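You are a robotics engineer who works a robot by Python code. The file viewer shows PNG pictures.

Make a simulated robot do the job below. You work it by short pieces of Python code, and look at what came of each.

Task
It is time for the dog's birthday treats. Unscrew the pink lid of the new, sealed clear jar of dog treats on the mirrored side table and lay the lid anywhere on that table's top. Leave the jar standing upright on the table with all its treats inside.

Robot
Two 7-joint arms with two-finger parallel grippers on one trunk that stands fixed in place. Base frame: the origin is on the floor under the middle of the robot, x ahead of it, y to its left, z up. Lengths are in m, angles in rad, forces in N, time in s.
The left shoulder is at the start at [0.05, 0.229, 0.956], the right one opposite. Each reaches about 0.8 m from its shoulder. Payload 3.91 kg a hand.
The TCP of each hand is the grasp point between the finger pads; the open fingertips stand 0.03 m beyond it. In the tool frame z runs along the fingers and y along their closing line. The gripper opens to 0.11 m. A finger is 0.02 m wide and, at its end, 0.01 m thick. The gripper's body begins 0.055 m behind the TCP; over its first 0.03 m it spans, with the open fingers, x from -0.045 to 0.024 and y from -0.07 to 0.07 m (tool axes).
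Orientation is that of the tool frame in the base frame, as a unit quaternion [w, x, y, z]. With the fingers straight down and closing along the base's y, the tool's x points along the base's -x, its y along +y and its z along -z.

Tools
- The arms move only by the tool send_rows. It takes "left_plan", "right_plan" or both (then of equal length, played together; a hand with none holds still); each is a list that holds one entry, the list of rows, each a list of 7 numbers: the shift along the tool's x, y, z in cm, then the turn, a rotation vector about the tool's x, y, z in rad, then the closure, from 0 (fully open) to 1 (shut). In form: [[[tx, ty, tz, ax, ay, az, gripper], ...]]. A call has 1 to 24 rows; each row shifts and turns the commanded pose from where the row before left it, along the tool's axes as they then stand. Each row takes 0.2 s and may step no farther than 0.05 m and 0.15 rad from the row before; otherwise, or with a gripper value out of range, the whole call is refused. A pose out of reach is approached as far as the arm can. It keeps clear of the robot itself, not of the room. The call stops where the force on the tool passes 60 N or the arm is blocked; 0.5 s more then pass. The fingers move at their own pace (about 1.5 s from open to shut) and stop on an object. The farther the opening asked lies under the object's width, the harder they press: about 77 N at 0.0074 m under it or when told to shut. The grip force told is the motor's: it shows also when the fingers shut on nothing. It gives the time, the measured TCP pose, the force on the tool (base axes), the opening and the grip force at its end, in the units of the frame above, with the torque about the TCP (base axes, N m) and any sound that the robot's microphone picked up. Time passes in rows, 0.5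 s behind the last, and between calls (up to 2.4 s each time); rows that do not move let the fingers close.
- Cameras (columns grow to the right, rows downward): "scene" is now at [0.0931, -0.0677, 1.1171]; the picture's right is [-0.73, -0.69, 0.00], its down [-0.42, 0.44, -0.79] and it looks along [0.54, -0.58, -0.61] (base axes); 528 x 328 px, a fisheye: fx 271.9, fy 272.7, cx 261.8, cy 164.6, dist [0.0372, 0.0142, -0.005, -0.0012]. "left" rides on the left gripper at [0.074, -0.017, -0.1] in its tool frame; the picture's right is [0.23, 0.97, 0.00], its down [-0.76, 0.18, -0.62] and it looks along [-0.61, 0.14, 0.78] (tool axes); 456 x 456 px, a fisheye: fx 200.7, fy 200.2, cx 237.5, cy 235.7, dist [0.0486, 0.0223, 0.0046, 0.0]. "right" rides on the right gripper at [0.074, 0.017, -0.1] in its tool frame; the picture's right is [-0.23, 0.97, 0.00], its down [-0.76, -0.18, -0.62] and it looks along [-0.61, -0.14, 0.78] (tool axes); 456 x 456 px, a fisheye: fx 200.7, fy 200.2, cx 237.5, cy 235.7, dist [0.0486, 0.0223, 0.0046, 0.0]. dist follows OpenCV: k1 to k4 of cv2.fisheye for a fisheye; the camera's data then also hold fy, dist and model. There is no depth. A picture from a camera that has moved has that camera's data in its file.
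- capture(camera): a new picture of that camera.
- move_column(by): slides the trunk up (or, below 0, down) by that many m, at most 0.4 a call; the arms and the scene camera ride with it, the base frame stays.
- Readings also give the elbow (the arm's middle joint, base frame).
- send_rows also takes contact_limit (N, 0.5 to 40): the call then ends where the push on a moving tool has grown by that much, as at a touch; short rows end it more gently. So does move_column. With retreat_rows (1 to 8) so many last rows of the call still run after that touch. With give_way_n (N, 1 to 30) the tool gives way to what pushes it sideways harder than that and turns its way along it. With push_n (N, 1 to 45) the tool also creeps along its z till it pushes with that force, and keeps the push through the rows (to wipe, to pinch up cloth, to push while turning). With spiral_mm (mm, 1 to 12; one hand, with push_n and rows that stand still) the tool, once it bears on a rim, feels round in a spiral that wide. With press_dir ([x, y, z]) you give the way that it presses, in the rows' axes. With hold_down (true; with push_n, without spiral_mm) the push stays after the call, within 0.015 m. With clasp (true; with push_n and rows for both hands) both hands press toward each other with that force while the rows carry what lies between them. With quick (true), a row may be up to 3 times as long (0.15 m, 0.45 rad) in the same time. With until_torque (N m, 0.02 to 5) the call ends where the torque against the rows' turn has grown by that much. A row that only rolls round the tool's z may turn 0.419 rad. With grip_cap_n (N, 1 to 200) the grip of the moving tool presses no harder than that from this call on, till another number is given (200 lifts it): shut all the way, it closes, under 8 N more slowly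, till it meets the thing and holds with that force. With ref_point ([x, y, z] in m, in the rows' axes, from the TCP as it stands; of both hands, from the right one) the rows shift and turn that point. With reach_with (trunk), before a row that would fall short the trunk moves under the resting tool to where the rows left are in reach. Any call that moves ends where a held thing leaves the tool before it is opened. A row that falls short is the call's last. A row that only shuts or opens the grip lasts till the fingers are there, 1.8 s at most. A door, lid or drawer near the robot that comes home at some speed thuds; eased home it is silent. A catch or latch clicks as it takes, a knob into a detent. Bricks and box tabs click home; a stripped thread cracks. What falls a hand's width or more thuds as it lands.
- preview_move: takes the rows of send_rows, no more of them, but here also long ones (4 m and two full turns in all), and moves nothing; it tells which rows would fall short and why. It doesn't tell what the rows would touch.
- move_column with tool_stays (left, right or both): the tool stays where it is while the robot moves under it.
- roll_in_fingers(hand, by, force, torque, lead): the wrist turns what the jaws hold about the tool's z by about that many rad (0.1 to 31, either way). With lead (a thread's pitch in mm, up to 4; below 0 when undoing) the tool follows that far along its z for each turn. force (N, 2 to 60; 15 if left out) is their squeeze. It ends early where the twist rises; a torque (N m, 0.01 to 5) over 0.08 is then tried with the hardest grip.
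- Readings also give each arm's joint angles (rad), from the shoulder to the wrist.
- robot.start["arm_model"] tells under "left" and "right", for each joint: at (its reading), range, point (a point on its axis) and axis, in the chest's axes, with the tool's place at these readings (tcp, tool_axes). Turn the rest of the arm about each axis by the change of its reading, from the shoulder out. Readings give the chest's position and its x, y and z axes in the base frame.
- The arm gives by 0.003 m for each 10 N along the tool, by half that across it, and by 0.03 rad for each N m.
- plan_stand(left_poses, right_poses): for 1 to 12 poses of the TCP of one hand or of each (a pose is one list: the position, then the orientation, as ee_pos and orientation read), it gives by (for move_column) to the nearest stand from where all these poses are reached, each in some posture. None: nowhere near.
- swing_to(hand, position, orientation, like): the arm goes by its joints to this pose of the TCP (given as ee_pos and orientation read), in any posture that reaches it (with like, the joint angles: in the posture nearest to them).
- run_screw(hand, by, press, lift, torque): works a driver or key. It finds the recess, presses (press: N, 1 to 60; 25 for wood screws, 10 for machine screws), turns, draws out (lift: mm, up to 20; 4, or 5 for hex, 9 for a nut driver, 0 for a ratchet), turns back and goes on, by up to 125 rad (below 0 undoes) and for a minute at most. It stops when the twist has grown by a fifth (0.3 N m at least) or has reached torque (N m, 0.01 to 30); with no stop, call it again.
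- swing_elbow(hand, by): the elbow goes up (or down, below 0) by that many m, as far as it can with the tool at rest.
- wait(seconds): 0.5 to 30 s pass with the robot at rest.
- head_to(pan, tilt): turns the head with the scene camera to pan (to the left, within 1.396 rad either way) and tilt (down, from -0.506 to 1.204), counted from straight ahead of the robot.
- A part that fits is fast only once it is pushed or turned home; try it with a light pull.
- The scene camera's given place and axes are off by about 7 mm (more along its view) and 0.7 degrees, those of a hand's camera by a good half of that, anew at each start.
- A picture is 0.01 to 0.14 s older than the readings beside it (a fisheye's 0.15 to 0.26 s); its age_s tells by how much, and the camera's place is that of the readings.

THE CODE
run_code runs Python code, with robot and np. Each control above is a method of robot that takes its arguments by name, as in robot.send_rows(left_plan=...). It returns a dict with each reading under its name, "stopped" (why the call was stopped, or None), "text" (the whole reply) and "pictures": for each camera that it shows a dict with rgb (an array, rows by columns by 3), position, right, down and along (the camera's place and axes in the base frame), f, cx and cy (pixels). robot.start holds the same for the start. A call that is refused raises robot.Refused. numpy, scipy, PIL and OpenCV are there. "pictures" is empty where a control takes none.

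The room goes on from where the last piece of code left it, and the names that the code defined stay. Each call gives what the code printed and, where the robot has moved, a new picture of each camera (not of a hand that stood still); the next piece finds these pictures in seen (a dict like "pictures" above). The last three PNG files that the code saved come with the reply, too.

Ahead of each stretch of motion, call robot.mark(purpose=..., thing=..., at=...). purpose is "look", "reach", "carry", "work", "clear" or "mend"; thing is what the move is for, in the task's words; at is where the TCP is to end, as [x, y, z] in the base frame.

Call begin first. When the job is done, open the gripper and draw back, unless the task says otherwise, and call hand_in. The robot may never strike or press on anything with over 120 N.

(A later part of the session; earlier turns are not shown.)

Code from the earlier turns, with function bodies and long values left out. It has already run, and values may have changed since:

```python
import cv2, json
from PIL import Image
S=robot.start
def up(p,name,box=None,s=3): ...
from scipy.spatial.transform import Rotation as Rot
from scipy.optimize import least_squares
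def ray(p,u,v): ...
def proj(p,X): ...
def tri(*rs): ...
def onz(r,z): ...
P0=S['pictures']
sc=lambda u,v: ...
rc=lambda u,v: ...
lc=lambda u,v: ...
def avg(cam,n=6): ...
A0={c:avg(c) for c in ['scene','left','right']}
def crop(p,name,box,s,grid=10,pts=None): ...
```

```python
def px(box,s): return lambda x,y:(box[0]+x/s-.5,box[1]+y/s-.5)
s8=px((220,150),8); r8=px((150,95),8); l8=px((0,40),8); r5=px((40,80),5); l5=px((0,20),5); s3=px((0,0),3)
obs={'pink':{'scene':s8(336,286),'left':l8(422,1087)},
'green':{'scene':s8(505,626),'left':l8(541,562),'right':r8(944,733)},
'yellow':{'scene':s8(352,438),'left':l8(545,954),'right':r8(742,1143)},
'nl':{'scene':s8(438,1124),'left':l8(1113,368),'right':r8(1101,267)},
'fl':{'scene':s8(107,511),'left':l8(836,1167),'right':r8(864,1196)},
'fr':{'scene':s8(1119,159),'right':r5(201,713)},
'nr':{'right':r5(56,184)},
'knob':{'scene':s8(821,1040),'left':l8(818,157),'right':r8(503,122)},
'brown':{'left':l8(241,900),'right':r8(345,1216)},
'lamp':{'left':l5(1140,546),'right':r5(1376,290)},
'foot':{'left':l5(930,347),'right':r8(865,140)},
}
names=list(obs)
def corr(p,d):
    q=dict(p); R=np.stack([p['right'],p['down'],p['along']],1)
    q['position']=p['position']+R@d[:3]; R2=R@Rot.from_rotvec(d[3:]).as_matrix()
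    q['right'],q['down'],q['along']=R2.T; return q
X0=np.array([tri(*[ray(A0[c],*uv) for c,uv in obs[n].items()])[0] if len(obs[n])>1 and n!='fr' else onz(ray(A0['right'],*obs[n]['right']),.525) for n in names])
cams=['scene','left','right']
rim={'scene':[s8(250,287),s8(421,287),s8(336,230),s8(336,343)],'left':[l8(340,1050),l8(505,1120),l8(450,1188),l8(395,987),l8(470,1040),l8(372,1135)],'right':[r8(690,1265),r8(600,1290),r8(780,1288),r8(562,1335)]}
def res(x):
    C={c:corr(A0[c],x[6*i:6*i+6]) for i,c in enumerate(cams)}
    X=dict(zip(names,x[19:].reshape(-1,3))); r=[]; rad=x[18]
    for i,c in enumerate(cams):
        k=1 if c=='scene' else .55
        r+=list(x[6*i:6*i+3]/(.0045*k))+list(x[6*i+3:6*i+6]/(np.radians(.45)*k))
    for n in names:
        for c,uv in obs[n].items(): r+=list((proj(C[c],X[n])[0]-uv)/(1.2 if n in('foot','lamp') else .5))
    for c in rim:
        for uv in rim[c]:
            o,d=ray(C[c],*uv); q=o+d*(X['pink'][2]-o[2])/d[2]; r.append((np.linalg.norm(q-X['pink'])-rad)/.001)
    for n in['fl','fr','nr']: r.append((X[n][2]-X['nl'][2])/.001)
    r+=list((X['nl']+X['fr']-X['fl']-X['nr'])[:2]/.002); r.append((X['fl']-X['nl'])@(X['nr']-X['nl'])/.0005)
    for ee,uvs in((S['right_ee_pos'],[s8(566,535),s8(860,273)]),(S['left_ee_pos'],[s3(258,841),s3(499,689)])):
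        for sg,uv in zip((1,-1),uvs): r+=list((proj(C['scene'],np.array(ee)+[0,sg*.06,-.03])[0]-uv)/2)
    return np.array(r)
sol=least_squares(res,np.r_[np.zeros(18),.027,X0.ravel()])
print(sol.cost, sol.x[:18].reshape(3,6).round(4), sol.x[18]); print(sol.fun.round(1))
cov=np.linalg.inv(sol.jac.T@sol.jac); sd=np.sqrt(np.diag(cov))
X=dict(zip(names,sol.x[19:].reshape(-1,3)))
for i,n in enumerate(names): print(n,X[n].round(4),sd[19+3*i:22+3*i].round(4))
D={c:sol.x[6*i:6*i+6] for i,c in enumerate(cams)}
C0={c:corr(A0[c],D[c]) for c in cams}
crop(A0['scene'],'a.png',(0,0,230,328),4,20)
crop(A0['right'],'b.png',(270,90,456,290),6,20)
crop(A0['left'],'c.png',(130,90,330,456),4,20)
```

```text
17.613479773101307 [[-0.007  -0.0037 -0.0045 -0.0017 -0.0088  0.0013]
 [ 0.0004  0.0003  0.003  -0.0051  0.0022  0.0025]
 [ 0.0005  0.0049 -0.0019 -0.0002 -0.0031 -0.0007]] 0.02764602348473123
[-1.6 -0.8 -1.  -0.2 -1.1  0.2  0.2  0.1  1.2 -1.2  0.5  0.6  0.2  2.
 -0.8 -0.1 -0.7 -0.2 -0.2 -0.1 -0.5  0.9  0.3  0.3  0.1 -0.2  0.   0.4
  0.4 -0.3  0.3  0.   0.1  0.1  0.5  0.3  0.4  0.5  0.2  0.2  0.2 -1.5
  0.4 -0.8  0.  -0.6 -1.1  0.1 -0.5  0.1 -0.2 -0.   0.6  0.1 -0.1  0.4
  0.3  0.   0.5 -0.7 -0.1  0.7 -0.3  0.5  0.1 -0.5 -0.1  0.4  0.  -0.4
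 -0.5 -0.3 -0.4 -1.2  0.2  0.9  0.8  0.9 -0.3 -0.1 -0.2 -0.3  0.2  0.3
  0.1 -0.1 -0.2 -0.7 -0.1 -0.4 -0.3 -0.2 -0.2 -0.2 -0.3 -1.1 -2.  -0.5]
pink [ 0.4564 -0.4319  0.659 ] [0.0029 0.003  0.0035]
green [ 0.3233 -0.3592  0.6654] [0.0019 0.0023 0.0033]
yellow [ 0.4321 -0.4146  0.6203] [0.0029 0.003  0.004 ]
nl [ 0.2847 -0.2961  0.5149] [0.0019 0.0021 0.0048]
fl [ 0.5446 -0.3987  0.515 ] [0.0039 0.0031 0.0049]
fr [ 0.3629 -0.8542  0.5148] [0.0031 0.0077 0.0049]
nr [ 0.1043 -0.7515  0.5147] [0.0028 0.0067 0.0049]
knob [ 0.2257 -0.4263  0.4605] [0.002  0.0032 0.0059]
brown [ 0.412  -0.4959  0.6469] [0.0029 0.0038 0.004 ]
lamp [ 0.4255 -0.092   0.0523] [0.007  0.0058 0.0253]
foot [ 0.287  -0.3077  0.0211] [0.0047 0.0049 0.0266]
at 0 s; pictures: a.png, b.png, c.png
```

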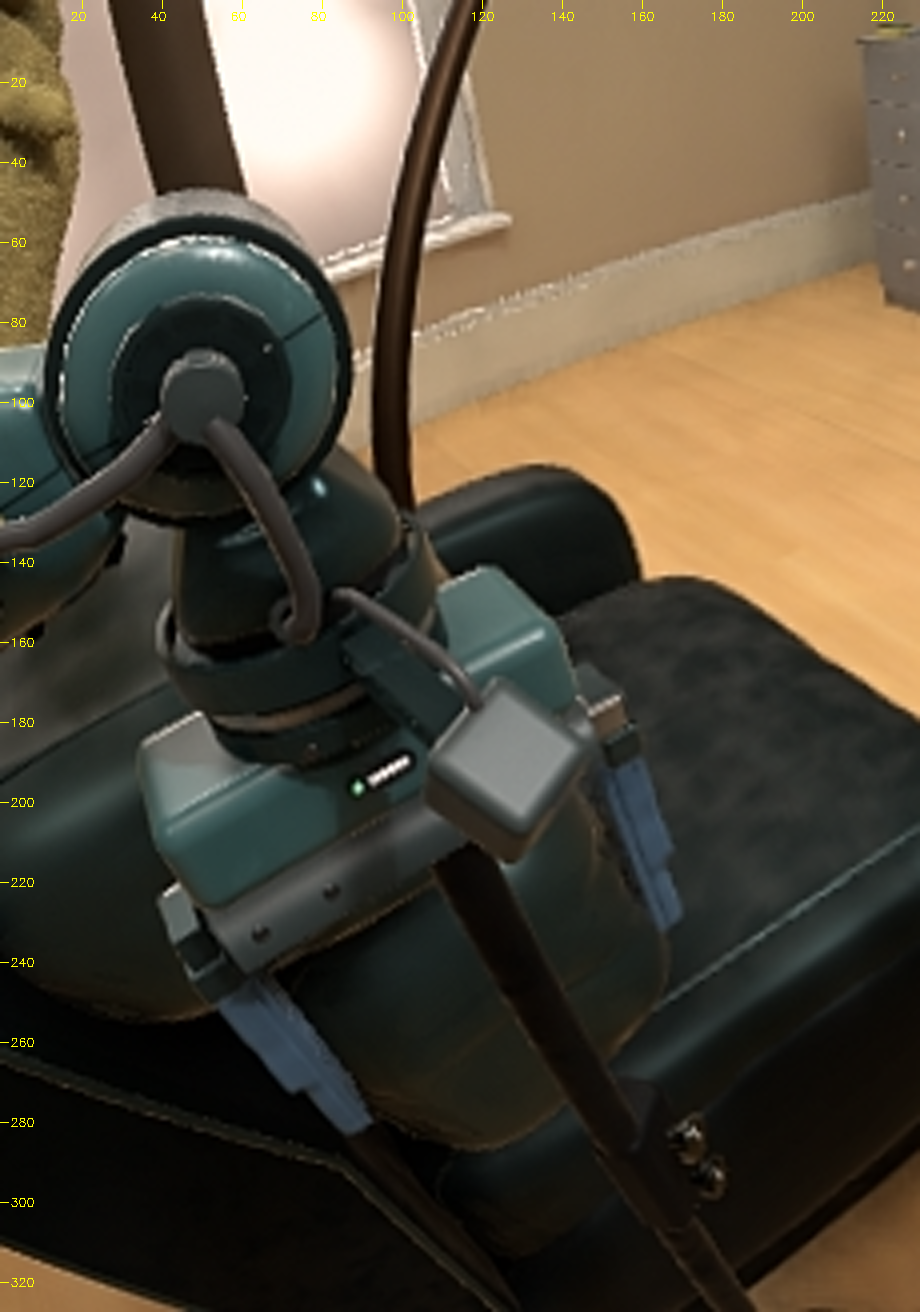

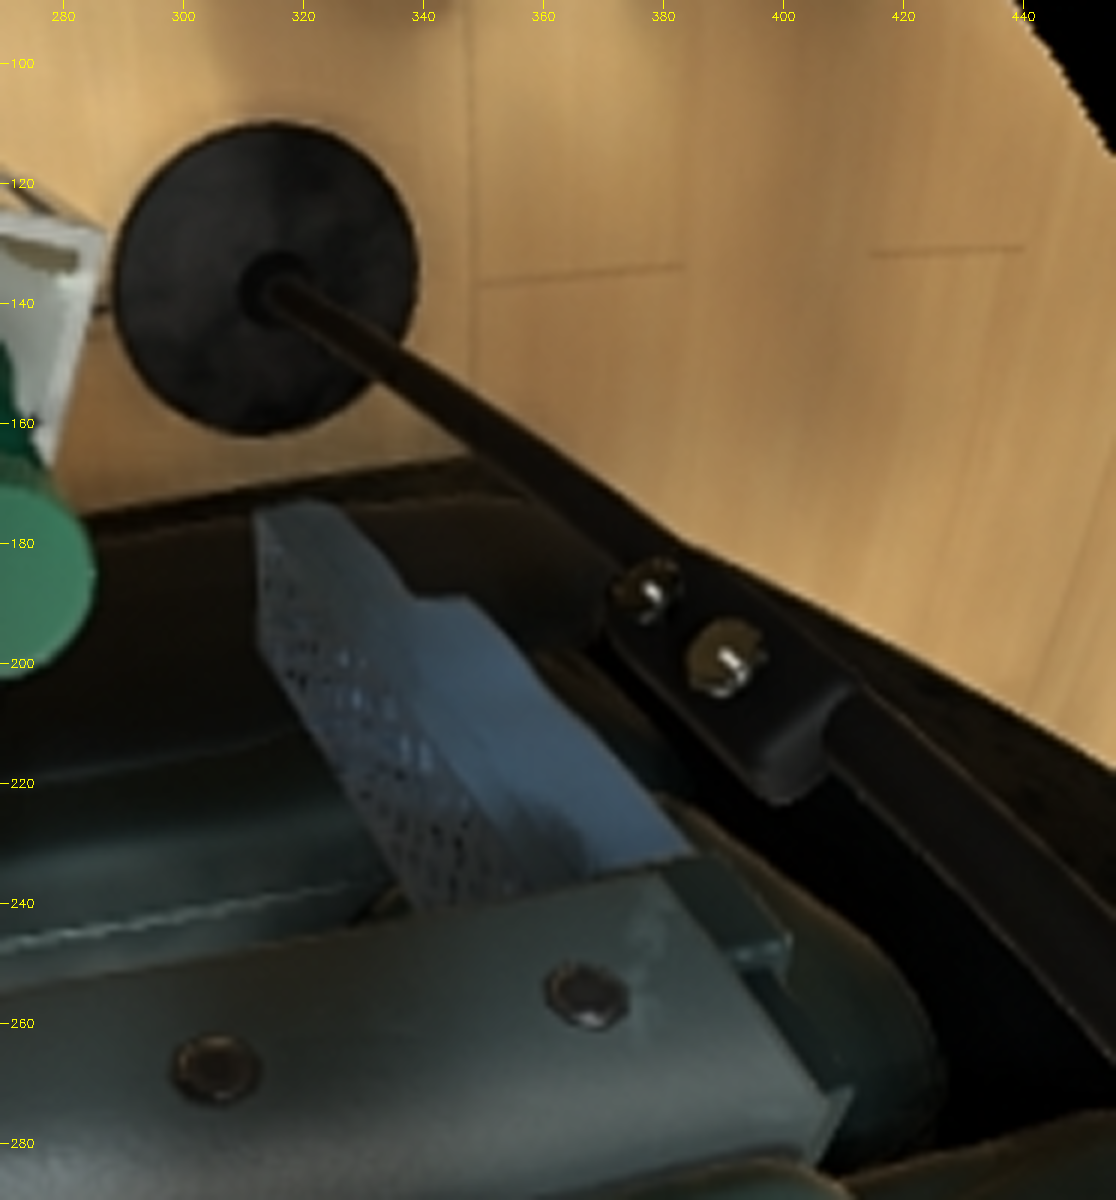

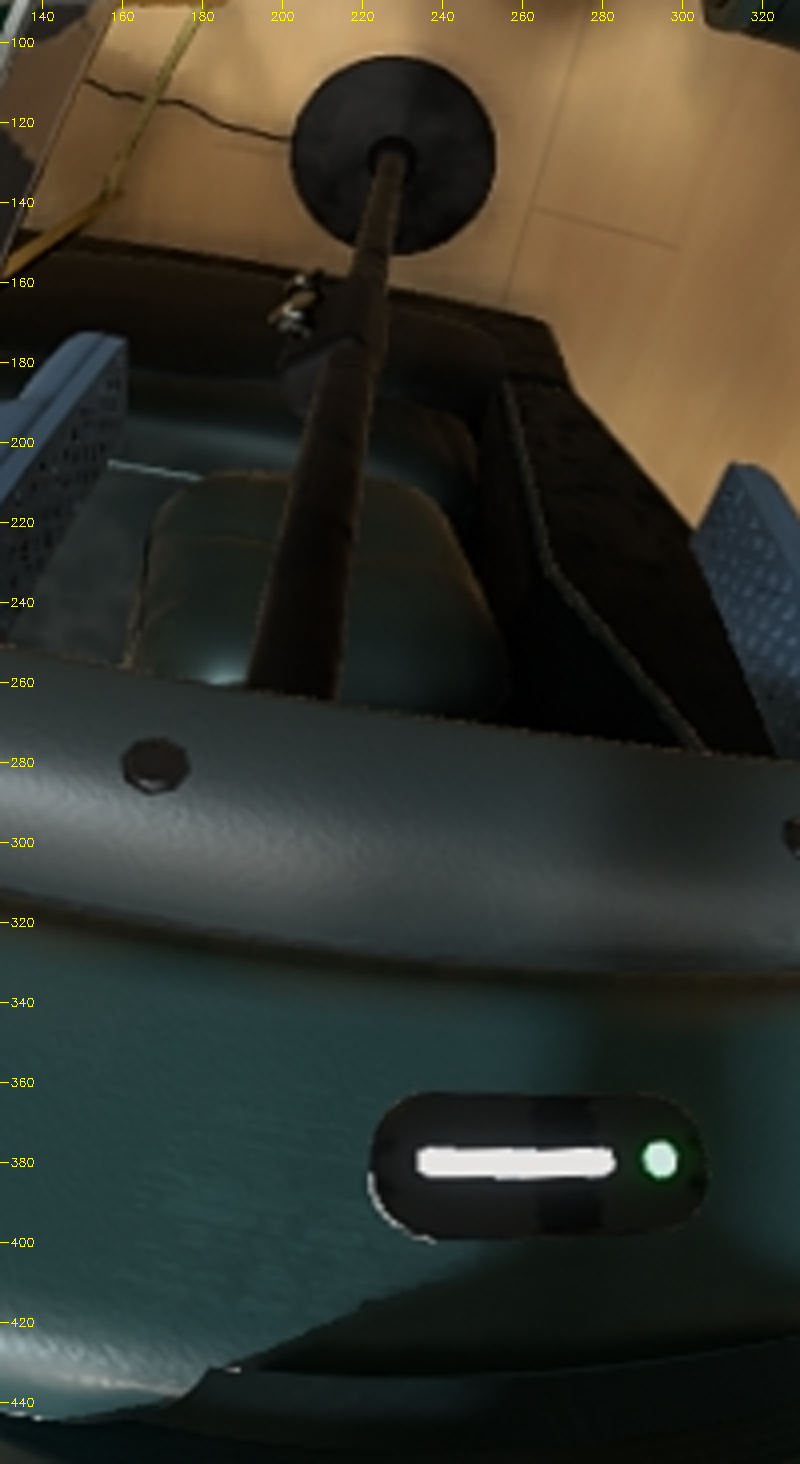

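```python
Rs=lambda uv:ray(C0['scene'],*uv); Rr=lambda uv:ray(C0['right'],*uv); Rl=lambda uv:ray(C0['left'],*uv)
s4=px((0,0),4); r6=px((270,90),6); l4=px((130,90),4)
print('fan head',tri(Rs(s8(830,480)),Rr(r8(330,640))))
print('fan base',onz(Rs(s8(728,905)),.515))
print('knob up',tri(Rs(s4(688,1138)),Rr(r6(726,658)),Rl(l4(291,318))))
print('knob lo',tri(Rs(s4(708,1178)),Rr(r6(648,590)),Rl(l4(308,290))))
print('box top',tri(Rs(s4(640,1095)),Rr(r6(785,780)),Rl(l4(297,392))))
print('pole',[onz(Rs(s4(*uv)),z) for uv,z in(((470,880),.82),((165,10),1.1))])
for uv in((398,500),(392,420),(398,280),(425,130),(462,5)):
    o,d=Rs(s4(*uv)); print('neck',[(o+d*(x-o[0])/d[0]).round(3) for x in(.38,.43,.48,.53)])
print('candle',tri(Rr(r5(535,555)),Rl(l8(222,555))))
print('olive cap',tri(Rl(l8(78,928)),Rr(r5(600,880))))
for z in(.515,.56): print('box',z,[onz(Rr(r5(*uv)),z) for uv in((272,257),(417,219),(455,360),(315,390))])
AM=S['arm_model']
def fk(h,q,chest=np.array([0,0,.9557])):
    m=AM[h]; R=np.eye(3); t=np.zeros(3); pts=[]
    for i in range(7):
        p=np.array(m['point'][i]); a=np.array(m['axis'][i]); pts.append(R@p+t+chest)
        Ri=Rot.from_rotvec(a/np.linalg.norm(a)*(q[i]-m['at'][i])).as_matrix()
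        t=R@(p-Ri@p)+t; R=R@Ri
    return R@np.array(m['tcp'])+t+chest,R@np.array(m['tool_axes']).T,np.array(pts)
def quat(R): x,y,z,w=Rot.from_matrix(R).as_quat(); return [w,x,y,z]
def mat(q): return Rot.from_quat([q[1],q[2],q[3],q[0]]).as_matrix()
def side(a,tilt=0):
    z=np.array([np.cos(a)*np.cos(tilt),np.sin(a)*np.cos(tilt),-np.sin(tilt)]); y=np.cross(z,[0,0,1.]); y/=np.linalg.norm(y); return np.stack([np.cross(y,z),y,z],1)
def down(th): return np.diag([-1.,1,-1])@Rot.from_rotvec([0,0,th]).as_matrix()
for a,t in((-60,15),(-75,15),(-90,15)):
    print(a,t,robot.plan_stand(left_poses=[[.456,-.432,.59]+quat(side(np.radians(a),np.radians(t)))])['text'])
print(robot.plan_stand(left_poses=[[.33,-.28,.745]+quat(side(np.radians(-70)))],right_poses=[[.33,-.28,.85]+quat(down(2.18)),[.456,-.432,.675]+quat(down(2.18)),[.31,-.72,.548]+quat(down(0))])['text'])
```

```text
fan head (array([ 0.2762, -0.437 ,  0.6955]), [0.0001, 0.0001])
fan base [ 0.2682 -0.4168  0.515 ]
knob up (array([ 0.4231, -0.1181,  0.5979]), [0.0012, 0.0003, 0.0015])
knob lo (array([ 0.4245, -0.1166,  0.5472]), [0.0006, 0.0006, 0.0012])
box top (array([ 0.448 , -0.1087,  0.6277]), [0.0045, 0.0036, 0.001])
pole [array([ 0.4385, -0.0865,  0.82  ]), array([-0.4274, -0.0191,  1.1   ])]
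neck [array([ 0.38 , -0.107,  1.001]), array([ 0.43 , -0.115,  0.98 ]), array([ 0.48 , -0.123,  0.959]), array([ 0.53 , -0.131,  0.937])]
neck [array([ 0.38 , -0.112,  1.023]), array([ 0.43 , -0.121,  1.005]), array([ 0.48 , -0.13 ,  0.988]), array([ 0.53 , -0.139,  0.97 ])]
neck [array([ 0.38 , -0.124,  1.057]), array([ 0.43 , -0.135,  1.046]), array([ 0.48 , -0.146,  1.034]), array([ 0.53 , -0.157,  1.022])]
neck [array([ 0.38 , -0.139,  1.091]), array([ 0.43 , -0.153,  1.086]), array([ 0.48 , -0.166,  1.08 ]), array([ 0.53 , -0.18 ,  1.075])]
neck [array([ 0.38 , -0.154,  1.119]), array([ 0.43 , -0.17 ,  1.119]), array([ 0.48 , -0.187,  1.118]), array([ 0.53 , -0.203,  1.118])]
candle (array([ 0.333 , -0.5864,  0.5518]), [0.0055, 0.0055])
olive cap (array([ 0.4219, -0.5672,  0.6468]), [0.0029, 0.0029])
box 0.515 [array([ 0.1789, -0.6611,  0.515 ]), array([ 0.1913, -0.5911,  0.515 ]), array([ 0.2486, -0.6008,  0.515 ]), array([ 0.2366, -0.6711,  0.515 ])]
box 0.56 [array([ 0.1831, -0.6267,  0.56  ]), array([ 0.194, -0.565,  0.56 ]), array([ 0.2445, -0.5736,  0.56  ]), array([ 0.2339, -0.6355,  0.56  ])]
-60 15 by: None
-75 15 by: None
-90 15 by: None
by: -0.1
at 0 s; pictures: scene
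```

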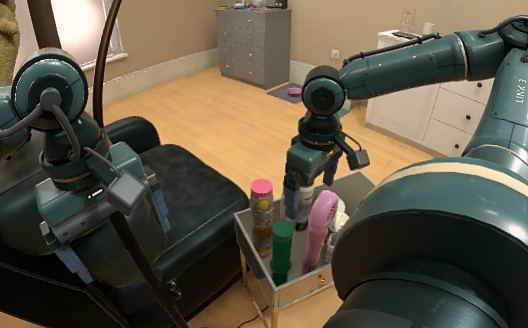

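```python
from scipy.interpolate import BSpline
def prof(n,a=.25):
    t=(np.arange(n)+.5)/n; v=np.minimum(1,np.minimum(t,1-t)/a); v=np.sin(v*np.pi/2); return np.cumsum(v)/v.sum()
def curve(pts,s):
    pts=np.array(pts,float); k=min(2,len(pts)-1); n=len(pts)
    sp=BSpline(np.r_[np.zeros(k),np.linspace(0,1,n-k+1),np.ones(k)],pts,k); u=np.linspace(0,1,600); P=sp(u)
    L=np.r_[0,np.cumsum(np.linalg.norm(np.diff(P,axis=0),axis=1))]+u*1e-9
    return sp(np.interp(s*L[-1],L,u))
def path(pts,R0,R1,n,rs=(0,1)):
    s=prof(n); P=curve(pts,s); w=Rot.from_matrix(R0.T@R1).as_rotvec()
    sr=np.clip((s-rs[0])/(rs[1]-rs[0]),0,1)
    return [(np.array(pts[0],float),R0)]+[(p,R0@Rot.from_rotvec(w*x).as_matrix()) for p,x in zip(P,sr)]
def rows(ps,g):
    g=np.broadcast_to(g,len(ps)-1); out=[]
    for (p0,R0),(p1,R1),gg in zip(ps[:-1],ps[1:],g):
        out.append([float(x) for x in np.r_[R0.T@(p1-p0)*100,Rot.from_matrix(R0.T@R1).as_rotvec(),gg]])
    return [out]
def ik(h,q,p,R,chest=np.array([0,0,.9557])):
    q=np.array(q,float); lo,hi=np.array(AM[h]['range']).T
    for it in range(40):
        p0,R0,_=fk(h,q,chest); e=np.r_[p-p0,.2*Rot.from_matrix(R@R0.T).as_rotvec()]
        if np.linalg.norm(e)<1e-5: break
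        J=np.zeros((6,7))
        for i in range(7):
            d=q.copy(); d[i]+=1e-5; p1,R1,_=fk(h,d,chest); J[:,i]=np.r_[p1-p0,.2*Rot.from_matrix(R1@R0.T).as_rotvec()]/1e-5
        q=np.clip(q+J.T@np.linalg.solve(J@J.T+1e-5*np.eye(6),e),lo,hi)
    return q,np.linalg.norm(e)
def sim(h,q,ps,every=4):
    for i,(p,R) in enumerate(ps):
        q,e=ik(h,q,p,R)
        if i%every==0 or i==len(ps)-1:
            pts=fk(h,q)[2]; print(i,p.round(3),q.round(2),round(e,4),'elbow',pts[3].round(2),'wrist',pts[5].round(2))
    return q
last=S
def pose(h,r=None): r=r or last; return np.array(r[h+'_ee_pos']),mat(r[h+'_orientation'])
def hand_pts(p,R):
    L=[[x,y,z] for x in(-.045,.024) for y in np.linspace(-.075,.075,7) for z in(-.055,-.115)]+[[0,.065,.03],[0,-.065,.03],[.1,0,-.1]]
    return p+np.array(L)@R.T
pl,Rl0=pose('left'); pr,Rr0=pose('right')
HL=np.array([.33,-.27,.745]); RL=side(np.radians(-68))
pL=path([pl,[.30,-.09,.865],[.30,-.20,.77],HL],Rl0,RL,24,(.03,1))
pR=path([pr,[.36,-.40,.81],[.456,-.432,.80],[.456,-.432,.735]],Rr0,down(2.18),24)
qL=sim('left',S['left_joint angles'],pL); qR=sim('right',S['right_joint angles'],pR)
print('pole clearance',[round(float(np.min(np.linalg.norm(hand_pts(*x)[:,:2]-[.43,-.09],axis=1))-.012),3) for x in pL])
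print(np.abs(np.linalg.norm(np.array(rows(pL,0)[0])[:,3:6],axis=1)).max())
print(robot.preview_move(left_plan=rows(pL,0),right_plan=rows(pR,.2))['text'])
q2=sim('right',qR,path([[.456,-.432,.675],[.456,-.432,.85],[.33,-.27,.85]],down(2.18),down(2.18),12))
q3=sim('right',q2,path([[.33,-.27,.85],[.29,-.70,.85],[.29,-.70,.548]],down(2.18),down(0),12))
print(robot.plan_stand(right_poses=[[.29,-.70,.548]+quat(down(0))])['text'])
```

```text
0 [ 0.346 -0.067  0.878] [ 1.75  0.06 -1.39  1.7  -1.37  1.74 -1.47] 0.0 elbow [0.36 0.23 1.01] wrist [ 0.35 -0.07  1.07]
4 [ 0.326 -0.08   0.87 ] [ 1.7   0.08 -1.36  1.76 -1.36  1.64 -1.33] 0.0 elbow [0.36 0.23 1.  ] wrist [ 0.34 -0.06  1.06]
8 [ 0.303 -0.117  0.841] [ 1.51  0.16 -1.34  1.88 -1.45  1.32 -1.01] 0.0 elbow [0.36 0.26 0.94] wrist [ 0.34 -0.03  1.01]
12 [ 0.3   -0.158  0.806] [ 1.27  0.21 -1.37  1.95 -1.72  0.95 -0.7 ] 0.0 elbow [0.34 0.27 0.87] wrist [ 0.33 -0.02  0.93]
16 [ 0.307 -0.202  0.776] [ 0.96  0.18 -1.37  1.94 -2.19  0.65 -0.32] 0.0 elbow [0.3  0.27 0.78] wrist [ 0.31 -0.03  0.85]
20 [ 0.321 -0.248  0.754] [ 0.5   0.01 -1.21  1.79 -2.7   0.47 -0.09] 0.0 elbow [0.2  0.21 0.69] wrist [ 0.28 -0.06  0.77]
24 [ 0.33  -0.27   0.745] [ 0.26 -0.14 -1.1   1.67 -2.86  0.34 -0.09] 0.0 elbow [0.14 0.17 0.66] wrist [ 0.26 -0.09  0.74]
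0 [ 0.286 -0.387  0.789] [ 0.25  2.05 -0.42  2.3   1.85 -1.16  0.51] 0.0 elbow [ 0.03 -0.51  1.09] wrist [ 0.29 -0.39  0.98]
4 [ 0.306 -0.391  0.795] [ 0.14  2.03 -0.29  2.23  1.86 -1.2   0.71] 0.0 elbow [ 0.05 -0.51  1.09] wrist [ 0.31 -0.39  0.98]
8 [ 0.349 -0.4    0.803] [-0.12  2.05 -0.05  2.07  1.92 -1.21  1.09] 0.0 elbow [ 0.09 -0.51  1.09] wrist [ 0.35 -0.4   0.99]
12 [ 0.393 -0.411  0.806] [-0.34  2.15  0.09  1.89  2.03 -1.15  1.43] 0.0 elbow [ 0.13 -0.49  1.11] wrist [ 0.39 -0.41  1.  ]
16 [ 0.435 -0.425  0.795] [-0.53  2.25  0.15  1.7   2.15 -1.09  1.76] 0.0 elbow [ 0.17 -0.47  1.12] wrist [ 0.43 -0.42  0.99]
20 [ 0.454 -0.431  0.757] [-0.69  2.32  0.14  1.61  2.23 -0.97  2.12] 0.0 elbow [ 0.2  -0.45  1.11] wrist [ 0.45 -0.43  0.95]
24 [ 0.456 -0.432  0.735] [-0.75  2.35  0.12  1.59  2.27 -0.89  2.31] 0.0 elbow [ 0.21 -0.45  1.1 ] wrist [ 0.46 -0.43  0.93]
pole clearance [0.027, 0.029, 0.033, 0.035, 0.037, 0.038, 0.036, 0.035, 0.03, 0.025, 0.02, 0.017, 0.015, 0.016, 0.017, 0.02, 0.024, 0.029, 0.035, 0.043, 0.052, 0.06, 0.068, 0.073, 0.074]
0.1220751733323655
every row is in reach
0 [ 0.456 -0.432  0.675] [-0.93  2.35  0.15  1.56  2.25 -0.77  2.32] 0.0 elbow [ 0.24 -0.45  1.07] wrist [ 0.46 -0.43  0.86]
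4 [ 0.445 -0.417  0.764] [-0.63  2.36  0.09  1.68  2.26 -0.93  2.35] 0.0 elbow [ 0.2  -0.45  1.12] wrist [ 0.44 -0.42  0.95]
8 [ 0.386 -0.342  0.839] [-0.3   2.46  0.06  2.01  2.31 -0.99  2.56] 0.0 elbow [ 0.14 -0.42  1.18] wrist [ 0.39 -0.34  1.03]
12 [ 0.33 -0.27  0.85] [-0.18  2.57  0.14  2.27  2.37 -0.92  2.77] 0.0 elbow [ 0.12 -0.4   1.21] wrist [ 0.33 -0.27  1.04]
0 [ 0.33 -0.27  0.85] [-0.18  2.57  0.14  2.27  2.37 -0.92  2.77] 0.0 elbow [ 0.12 -0.4   1.21] wrist [ 0.33 -0.27  1.04]
4 [ 0.314 -0.446  0.834] [ 0.22  2.15 -0.39  2.06  2.04 -1.22  1.76] 0.0 elbow [ 0.03 -0.49  1.12] wrist [ 0.31 -0.45  1.02]
8 [ 0.294 -0.652  0.716] [ 0.4   1.81 -0.85  1.41  1.88 -1.18  0.28] 0.0 elbow [ 0.04 -0.53  1.01] wrist [ 0.29 -0.65  0.91]
12 [ 0.29  -0.7    0.548] [ 0.38  1.36 -0.92  0.85  1.78 -1.05 -0.64] 0.0 elbow [ 0.09 -0.53  0.88] wrist [ 0.29 -0.7   0.74]
by: -0.1
at 0 s; pictures: scene
```

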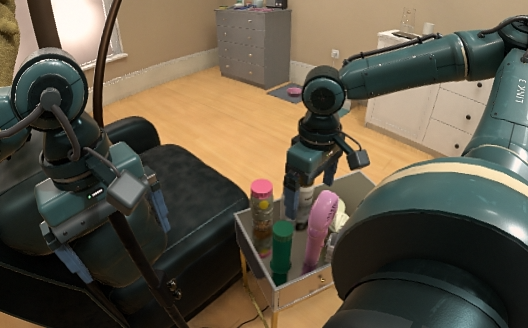

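```python
HL=np.array([.32,-.272,.742]); RL=side(np.radians(-75))
pL=path([pl,[.275,-.085,.865],[.265,-.20,.775],HL],Rl0,RL,24,(.06,1))
qL=sim('left',S['left_joint angles'],pL)
print('pole clearance',[round(float(np.min(np.linalg.norm(hand_pts(*x)[:,:2]-[.43,-.09],axis=1))-.012),3) for x in pL])
print('hand-hand',[round(float(np.min(np.linalg.norm(hand_pts(*a)[:,None]-hand_pts(*b)[None],axis=2))),2) for a,b in zip(pL,pR)])
print('low',min(hand_pts(*x)[:,2].min() for x in pL),np.abs(np.linalg.norm(np.array(rows(pL,0)[0])[:,3:6],axis=1)).max())
print(robot.preview_move(left_plan=rows(pL,0),right_plan=rows(pR,.22))['text'])
```

```text
0 [ 0.346 -0.067  0.878] [ 1.75  0.06 -1.39  1.7  -1.37  1.74 -1.47] 0.0 elbow [0.36 0.23 1.01] wrist [ 0.35 -0.07  1.07]
4 [ 0.32  -0.076  0.871] [ 1.72  0.06 -1.37  1.77 -1.35  1.68 -1.35] 0.0 elbow [0.36 0.23 1.01] wrist [ 0.33 -0.06  1.06]
8 [ 0.28  -0.109  0.846] [ 1.54  0.14 -1.34  1.92 -1.41  1.37 -1.  ] 0.0 elbow [0.36 0.25 0.95] wrist [ 0.32 -0.04  1.02]
12 [ 0.27  -0.155  0.81 ] [ 1.3   0.19 -1.38  2.   -1.67  1.   -0.7 ] 0.0 elbow [0.35 0.27 0.88] wrist [ 0.31 -0.02  0.94]
16 [ 0.28  -0.204  0.778] [ 1.    0.17 -1.41  1.96 -2.07  0.66 -0.39] 0.0 elbow [0.31 0.26 0.79] wrist [ 0.3  -0.03  0.85]
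20 [ 0.305 -0.25   0.752] [ 0.59  0.04 -1.28  1.79 -2.49  0.43 -0.18] 0.0 elbow [0.23 0.22 0.7 ] wrist [ 0.28 -0.06  0.78]
24 [ 0.32  -0.272  0.742] [ 0.39 -0.07 -1.18  1.66 -2.63  0.29 -0.16] 0.0 elbow [0.18 0.19 0.67] wrist [ 0.27 -0.09  0.74]
pole clearance [0.027, 0.029, 0.034, 0.043, 0.047, 0.052, 0.053, 0.055, 0.053, 0.05, 0.047, 0.044, 0.042, 0.041, 0.04, 0.041, 0.042, 0.044, 0.047, 0.051, 0.057, 0.063, 0.068, 0.071, 0.073]
hand-hand [0.17, 0.17, 0.18, 0.17, 0.17, 0.16, 0.16, 0.16, 0.17, 0.16, 0.15, 0.15, 0.15, 0.15, 0.15, 0.16, 0.16, 0.16, 0.15, 0.13, 0.12, 0.11, 0.11, 0.1, 0.1]
low 0.697 0.12181297905204555
every row is in reach
at 0 s; pictures: scene
```

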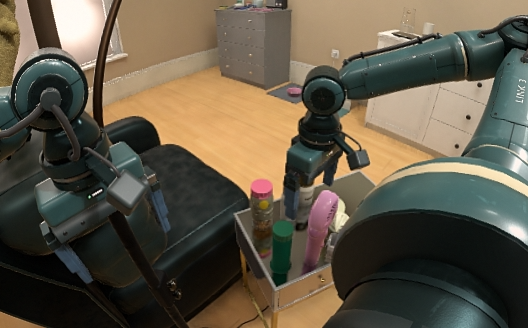

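```python
robot.mark(purpose='reach',thing='pink lid of the jar of dog treats',at=[.456,-.432,.735])
last=robot.send_rows(left_plan=rows(pL,0),right_plan=rows(pR,.22))
print(last['text'])
```

```text
time: 6.3
left_ee_pos: [0.3206, -0.2717, 0.7434]
left_orientation: [0.43, 0.563, -0.43, 0.56]
left_wrist_force: [-0.5, 0.3, -0.1]
left_ft_torque: [-0.06, 0.0, -0.01]
left_finger_gap: 0.1101
left_grasp_force: 0.0
left_joint angles: [1.15, -0.047, -1.899, 1.662, -0.84, -0.574, -1.121]
left_elbow: [0.3291, 0.1942, 0.8241]
right_ee_pos: [0.4556, -0.4323, 0.7346]
right_orientation: [0.001, 0.886, 0.463, -0.002]
right_wrist_force: [0.3, -1.4, 0.0]
right_ft_torque: [0.01, 0.03, -0.03]
right_finger_gap: 0.0858
right_grasp_force: 0.1
right_joint angles: [-0.757, 2.316, 0.161, 1.595, 2.213, -0.923, 2.339]
right_elbow: [0.2108, -0.4555, 1.0953]
left joints allow a turn about the tool's z of: [2.443, -3.491]
right joints allow a turn about the tool's z of: [0.873, -5.411]
trunk travel left (down, up): [-0.176, 0.327]
chest position: [-0.0004, -0.0004, 0.9555]
chest axes: [[1.0, 0.0, -0.0001], [0.0, 1.0, 0.0], [0.0001, 0.0, 1.0]]
head pan, tilt: [-0.813, 0.654]
at 6 s; pictures: scene, right, left
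```

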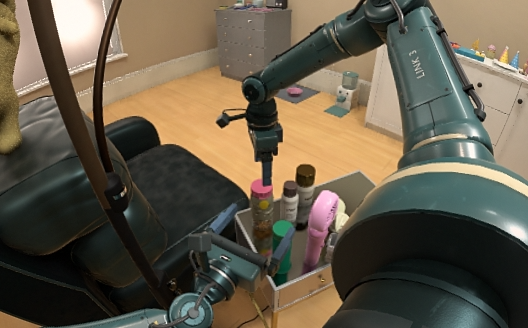

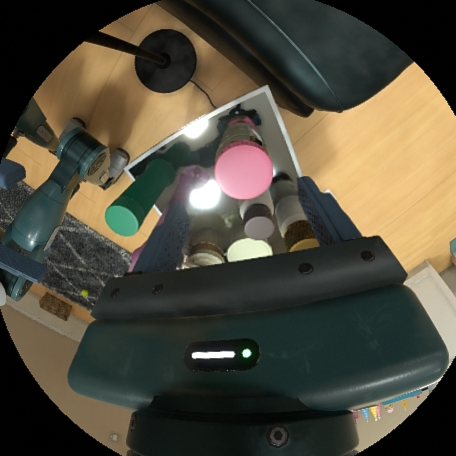

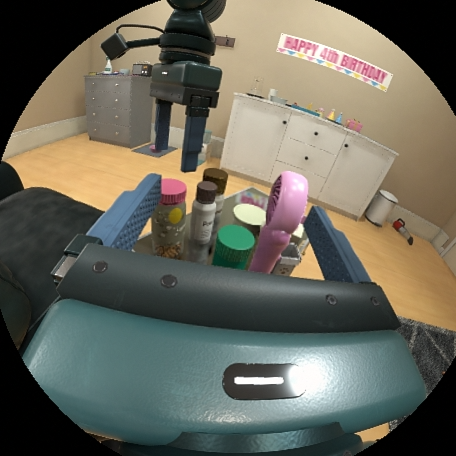

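```python
A1={c:avg(c) for c in cams}; S1=last
crop(A1['right'],'a.png',(90,70,330,270),6)
crop(A1['left'],'b.png',(135,85,285,275),7)
crop(A1['scene'],'c.png',(225,130,345,250),9)
```

```text
at 6 s; pictures: a.png, b.png, c.png
```

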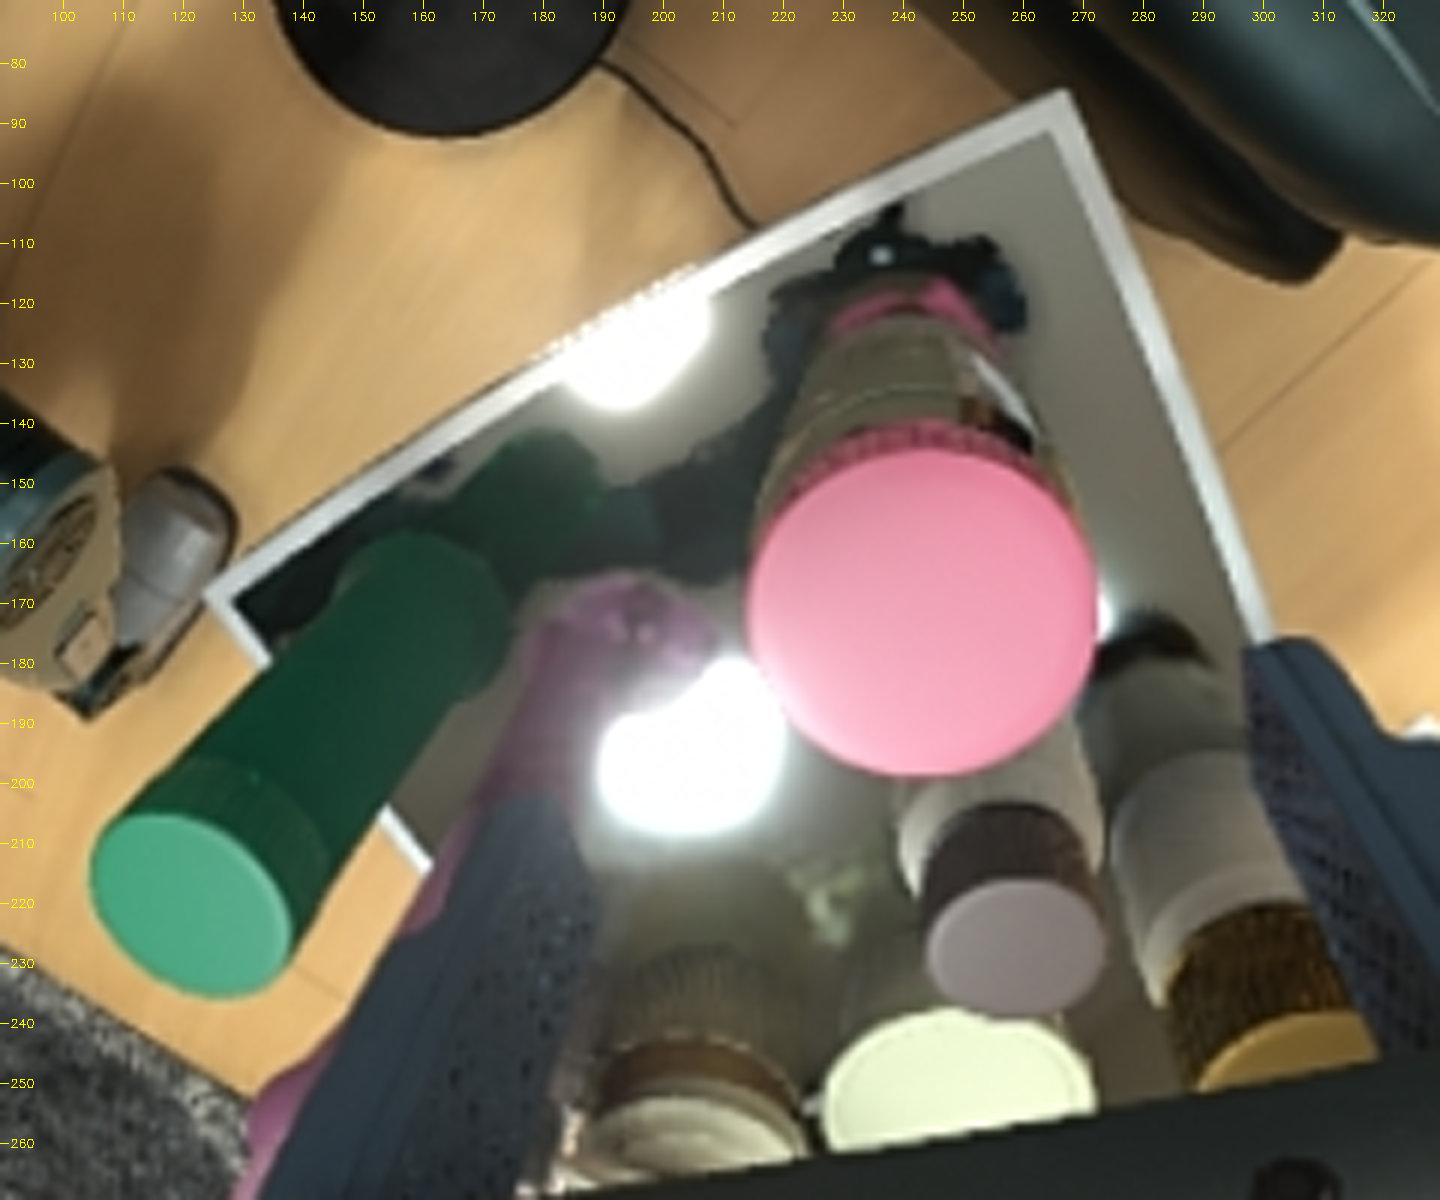

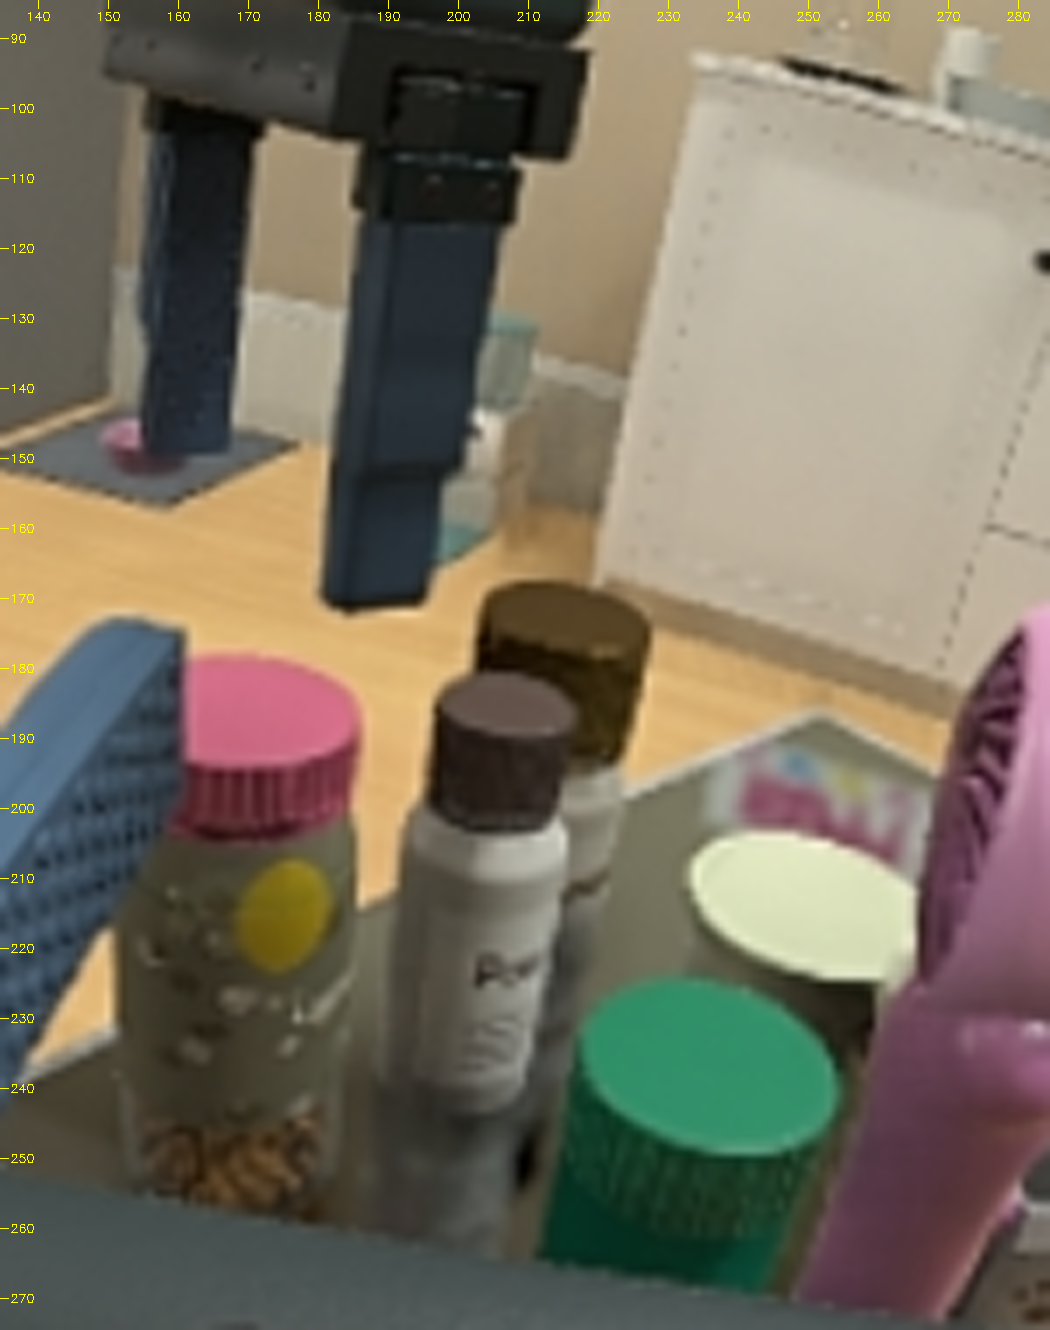

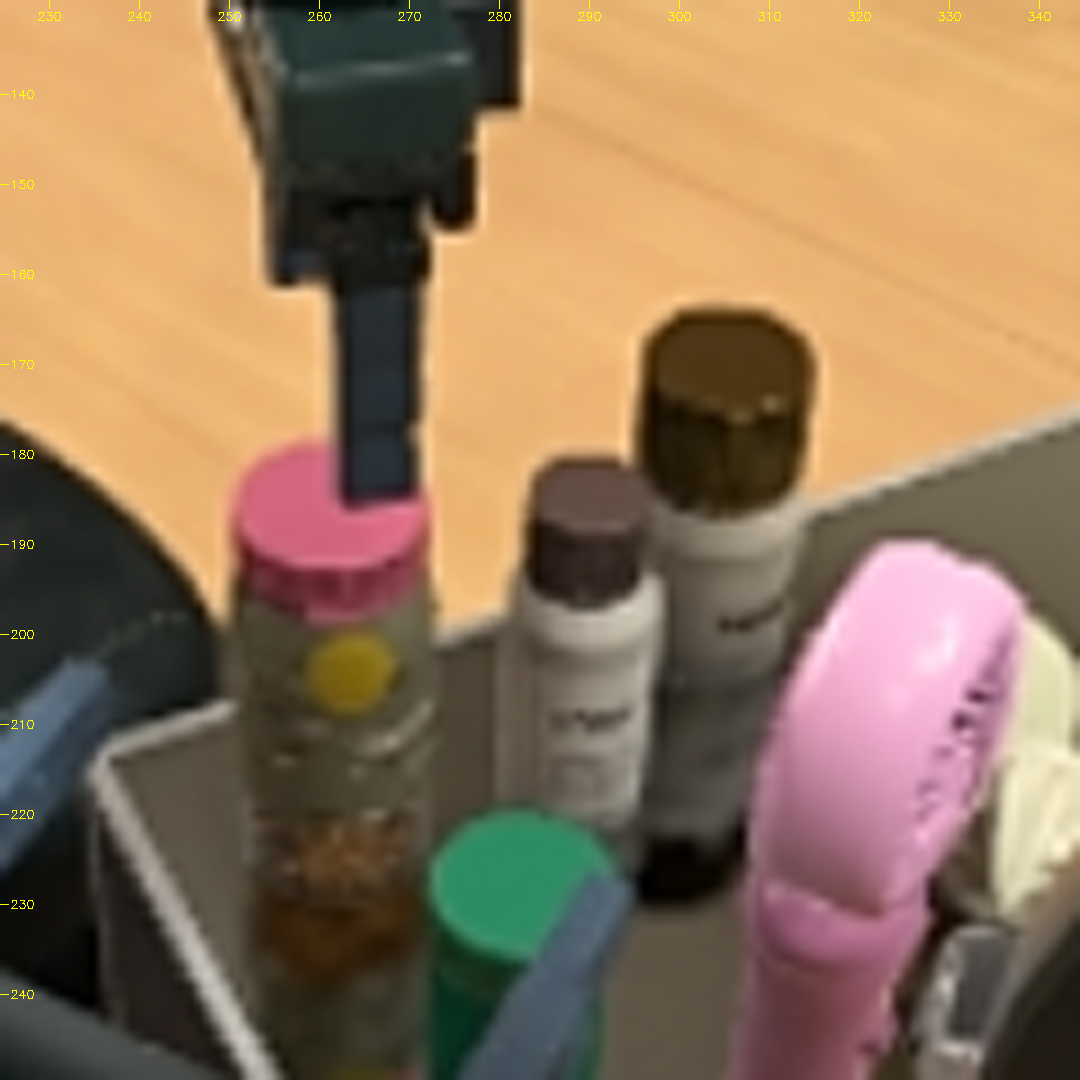

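```python
ra=px((90,70),6); lb=px((135,85),7); s9=px((225,130),9)
V={'s0':('scene',A0['scene']),'l0':('left',A0['left']),'r0':('right',A0['right']),'s1':('scene',A1['scene']),'l1':('left',A1['left']),'r1':('right',A1['right'])}
O={n:{c[0]+'0':uv for c,uv in obs[n].items()} for n in obs}
O['green'].update(r1=ra(190,905),l1=lb(708,1063))
O['brown'].update(r1=ra(1016,949),l1=lb(507,705),s1=s9(590,494))
O['yellow'].update(l1=lb(285,915))
O['nl'].update(r1=ra(202,596)); O['fl'].update(r1=ra(1067,87)); O['fr'].update(l1=lb(817,708))
RIM={c[0]+'0':v for c,v in rim.items()}
RIM['r1']=[ra(748,615),ra(1098,610),ra(925,448),ra(920,776),ra(800,497),ra(1048,492),ra(797,728),ra(1045,728)]
RIM['l1']=[lb(360,722),lb(250,654),lb(260,768),lb(330,757),lb(325,678)]
p1,R1=pose('right',S1); g=S1['right_finger_gap']/2; pl1,Rl1=pose('left',S1)
K=[('s0',np.array(S['right_ee_pos'])+[0,.06,-.03],s8(566,535),2),('s0',np.array(S['right_ee_pos'])+[0,-.06,-.03],s8(860,273),2),
('s0',np.array(S['left_ee_pos'])+[0,.06,-.03],s3(258,841),2),('s0',np.array(S['left_ee_pos'])+[0,-.06,-.03],s3(499,689),2),
('l1',p1+R1@[0,g,.03],lb(187,452),1),('l1',p1+R1@[0,-g-.008,.03],lb(387,608),1.2),
('s1',p1+R1@[0,-g-.008,.03],s9(381,503),1),
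('r1',p1+R1@[0,g,.03],ra(1247,708),2),('r1',p1+R1@[0,-g,.03],ra(582,850),3)]
def res2(x,ret=False):
    d={c:x[6*i:6*i+6] for i,c in enumerate(cams)}
    C={v:corr(p,d[c]) for v,(c,p) in V.items()}
    X=dict(zip(names,x[19:].reshape(-1,3))); r=[]; rad=x[18]
    if ret: return d,C,X
    for c in cams:
        k=1 if c=='scene' else .55
        r+=list(d[c][:3]/(.0045*k))+list(d[c][3:]/(np.radians(.45)*k))
    for n in names:
        for c,uv in O[n].items(): r+=list((proj(C[c],X[n])[0]-uv)/(1.2 if n in('foot','lamp') else .6))
    for c in RIM:
        for uv in RIM[c]:
            o,dd=ray(C[c],*uv); q=o+dd*(X['pink'][2]-o[2])/dd[2]; r.append((np.linalg.norm(q-X['pink'])-rad)/.001)
    for n in['fl','fr','nr']: r.append((X[n][2]-X['nl'][2])/.001)
    r+=list((X['nl']+X['fr']-X['fl']-X['nr'])[:2]/.002); r.append((X['fl']-X['nl'])@(X['nr']-X['nl'])/.0005)
    for v,P,uv,s in K: r+=list((proj(C[v],P)[0]-uv)/s)
    return np.array(r)
sol2=least_squares(res2,sol.x); D,C,X=res2(sol2.x,True)
print(sol2.cost,sol2.x[:18].reshape(3,6).round(4),sol2.x[18]); print(sol2.fun.round(1))
sd=np.sqrt(np.diag(np.linalg.inv(sol2.jac.T@sol2.jac)))
for i,n in enumerate(names): print(n,X[n].round(4),sd[19+3*i:22+3*i].round(4))
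def ring(c,r,z,n=48): a=np.linspace(0,2*np.pi,n,endpoint=False); return np.c_[c[0]+r*np.cos(a),c[1]+r*np.sin(a),np.full(n,z)]
J=X['pink']; pts=np.r_[ring(J,sol2.x[18],J[2]),ring(J,sol2.x[18],J[2]-.015),ring(J,.03,X['nl'][2])]
crop(C['l1'],'b.png',(140,165,220,265),12,pts=pts); crop(C['r1'],'a.png',(195,100,295,210),10,pts=pts);crop(C['l0'],'c.png',(35,125,125,195),12,pts=pts)
```

```text
30.439857853244284 [[-0.0076 -0.0031 -0.0063  0.0013 -0.0096  0.002 ]
 [ 0.0016  0.0025  0.0036 -0.0097  0.0009  0.0043]
 [-0.0015  0.0056 -0.0013 -0.0032 -0.0033 -0.002 ]] 0.02813246944450198
[-1.7 -0.7 -1.4  0.2 -1.2  0.3  0.7  1.   1.4 -2.2  0.2  1.  -0.6  2.3
 -0.5 -0.7 -0.8 -0.5 -0.3 -0.1 -0.5  0.5  0.1  0.5  0.3 -0.2 -0.3  0.5
 -0.2  0.2 -0.2 -0.   0.1 -0.2  0.4  0.1  0.   0.1  0.2 -0.   0.5  0.5
 -0.4 -0.2  0.2  0.5 -0.3 -0.6  0.1 -1.3  0.2 -0.9 -0.3 -0.4 -0.1 -0.2
 -0.7 -0.3 -0.4  0.3 -0.1  1.2 -0.3 -0.   0.6  0.6 -0.4  0.2  0.3  0.4
  0.8  0.2  0.3  0.8  0.1  0.6  0.2  0.8  0.4 -0.1 -0.2  0.3  0.  -0.3
 -0.1  0.2  0.  -0.2 -0.9 -0.4 -0.7 -1.2 -0.2  0.9  1.   0.4 -0.5 -0.1
 -0.4 -0.1 -0.3  0.6 -0.  -0.5 -0.2  0.3 -0.2  0.1  0.4 -0.2 -0.4  1.8
  0.4  1.5 -1.2  0.   0.2 -0.2 -0.5 -0.2 -0.2 -0.  -0.   0.  -0.1  0.3
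 -1.1 -1.5 -0.5  1.5  1.4 -0.5  0.5 -0.2  0.1 -1.4  0.3 -0.2 -0.4]
pink [ 0.4606 -0.4343  0.6568] [0.0005 0.0005 0.0007]
green [ 0.3266 -0.3616  0.6611] [0.0005 0.0006 0.001 ]
yellow [ 0.4372 -0.4178  0.616 ] [0.0011 0.0013 0.0017]
nl [ 0.2874 -0.2977  0.5097] [0.0008 0.0008 0.0015]
fl [ 0.5515 -0.402   0.5097] [0.001  0.0008 0.0016]
fr [ 0.3676 -0.8647  0.5099] [0.0015 0.0026 0.0018]
nr [ 0.1044 -0.76    0.5095] [0.0017 0.0025 0.0018]
knob [ 0.228  -0.4301  0.4524] [0.001  0.0017 0.0039]
brown [ 0.4175 -0.5004  0.6427] [0.0006 0.0008 0.0011]
lamp [ 0.4335 -0.0895  0.0343] [0.0063 0.0055 0.0233]
foot [ 0.2922 -0.3098  0.0005] [0.0041 0.0043 0.0248]
at 6 s; pictures: b.png, a.png, c.png
```

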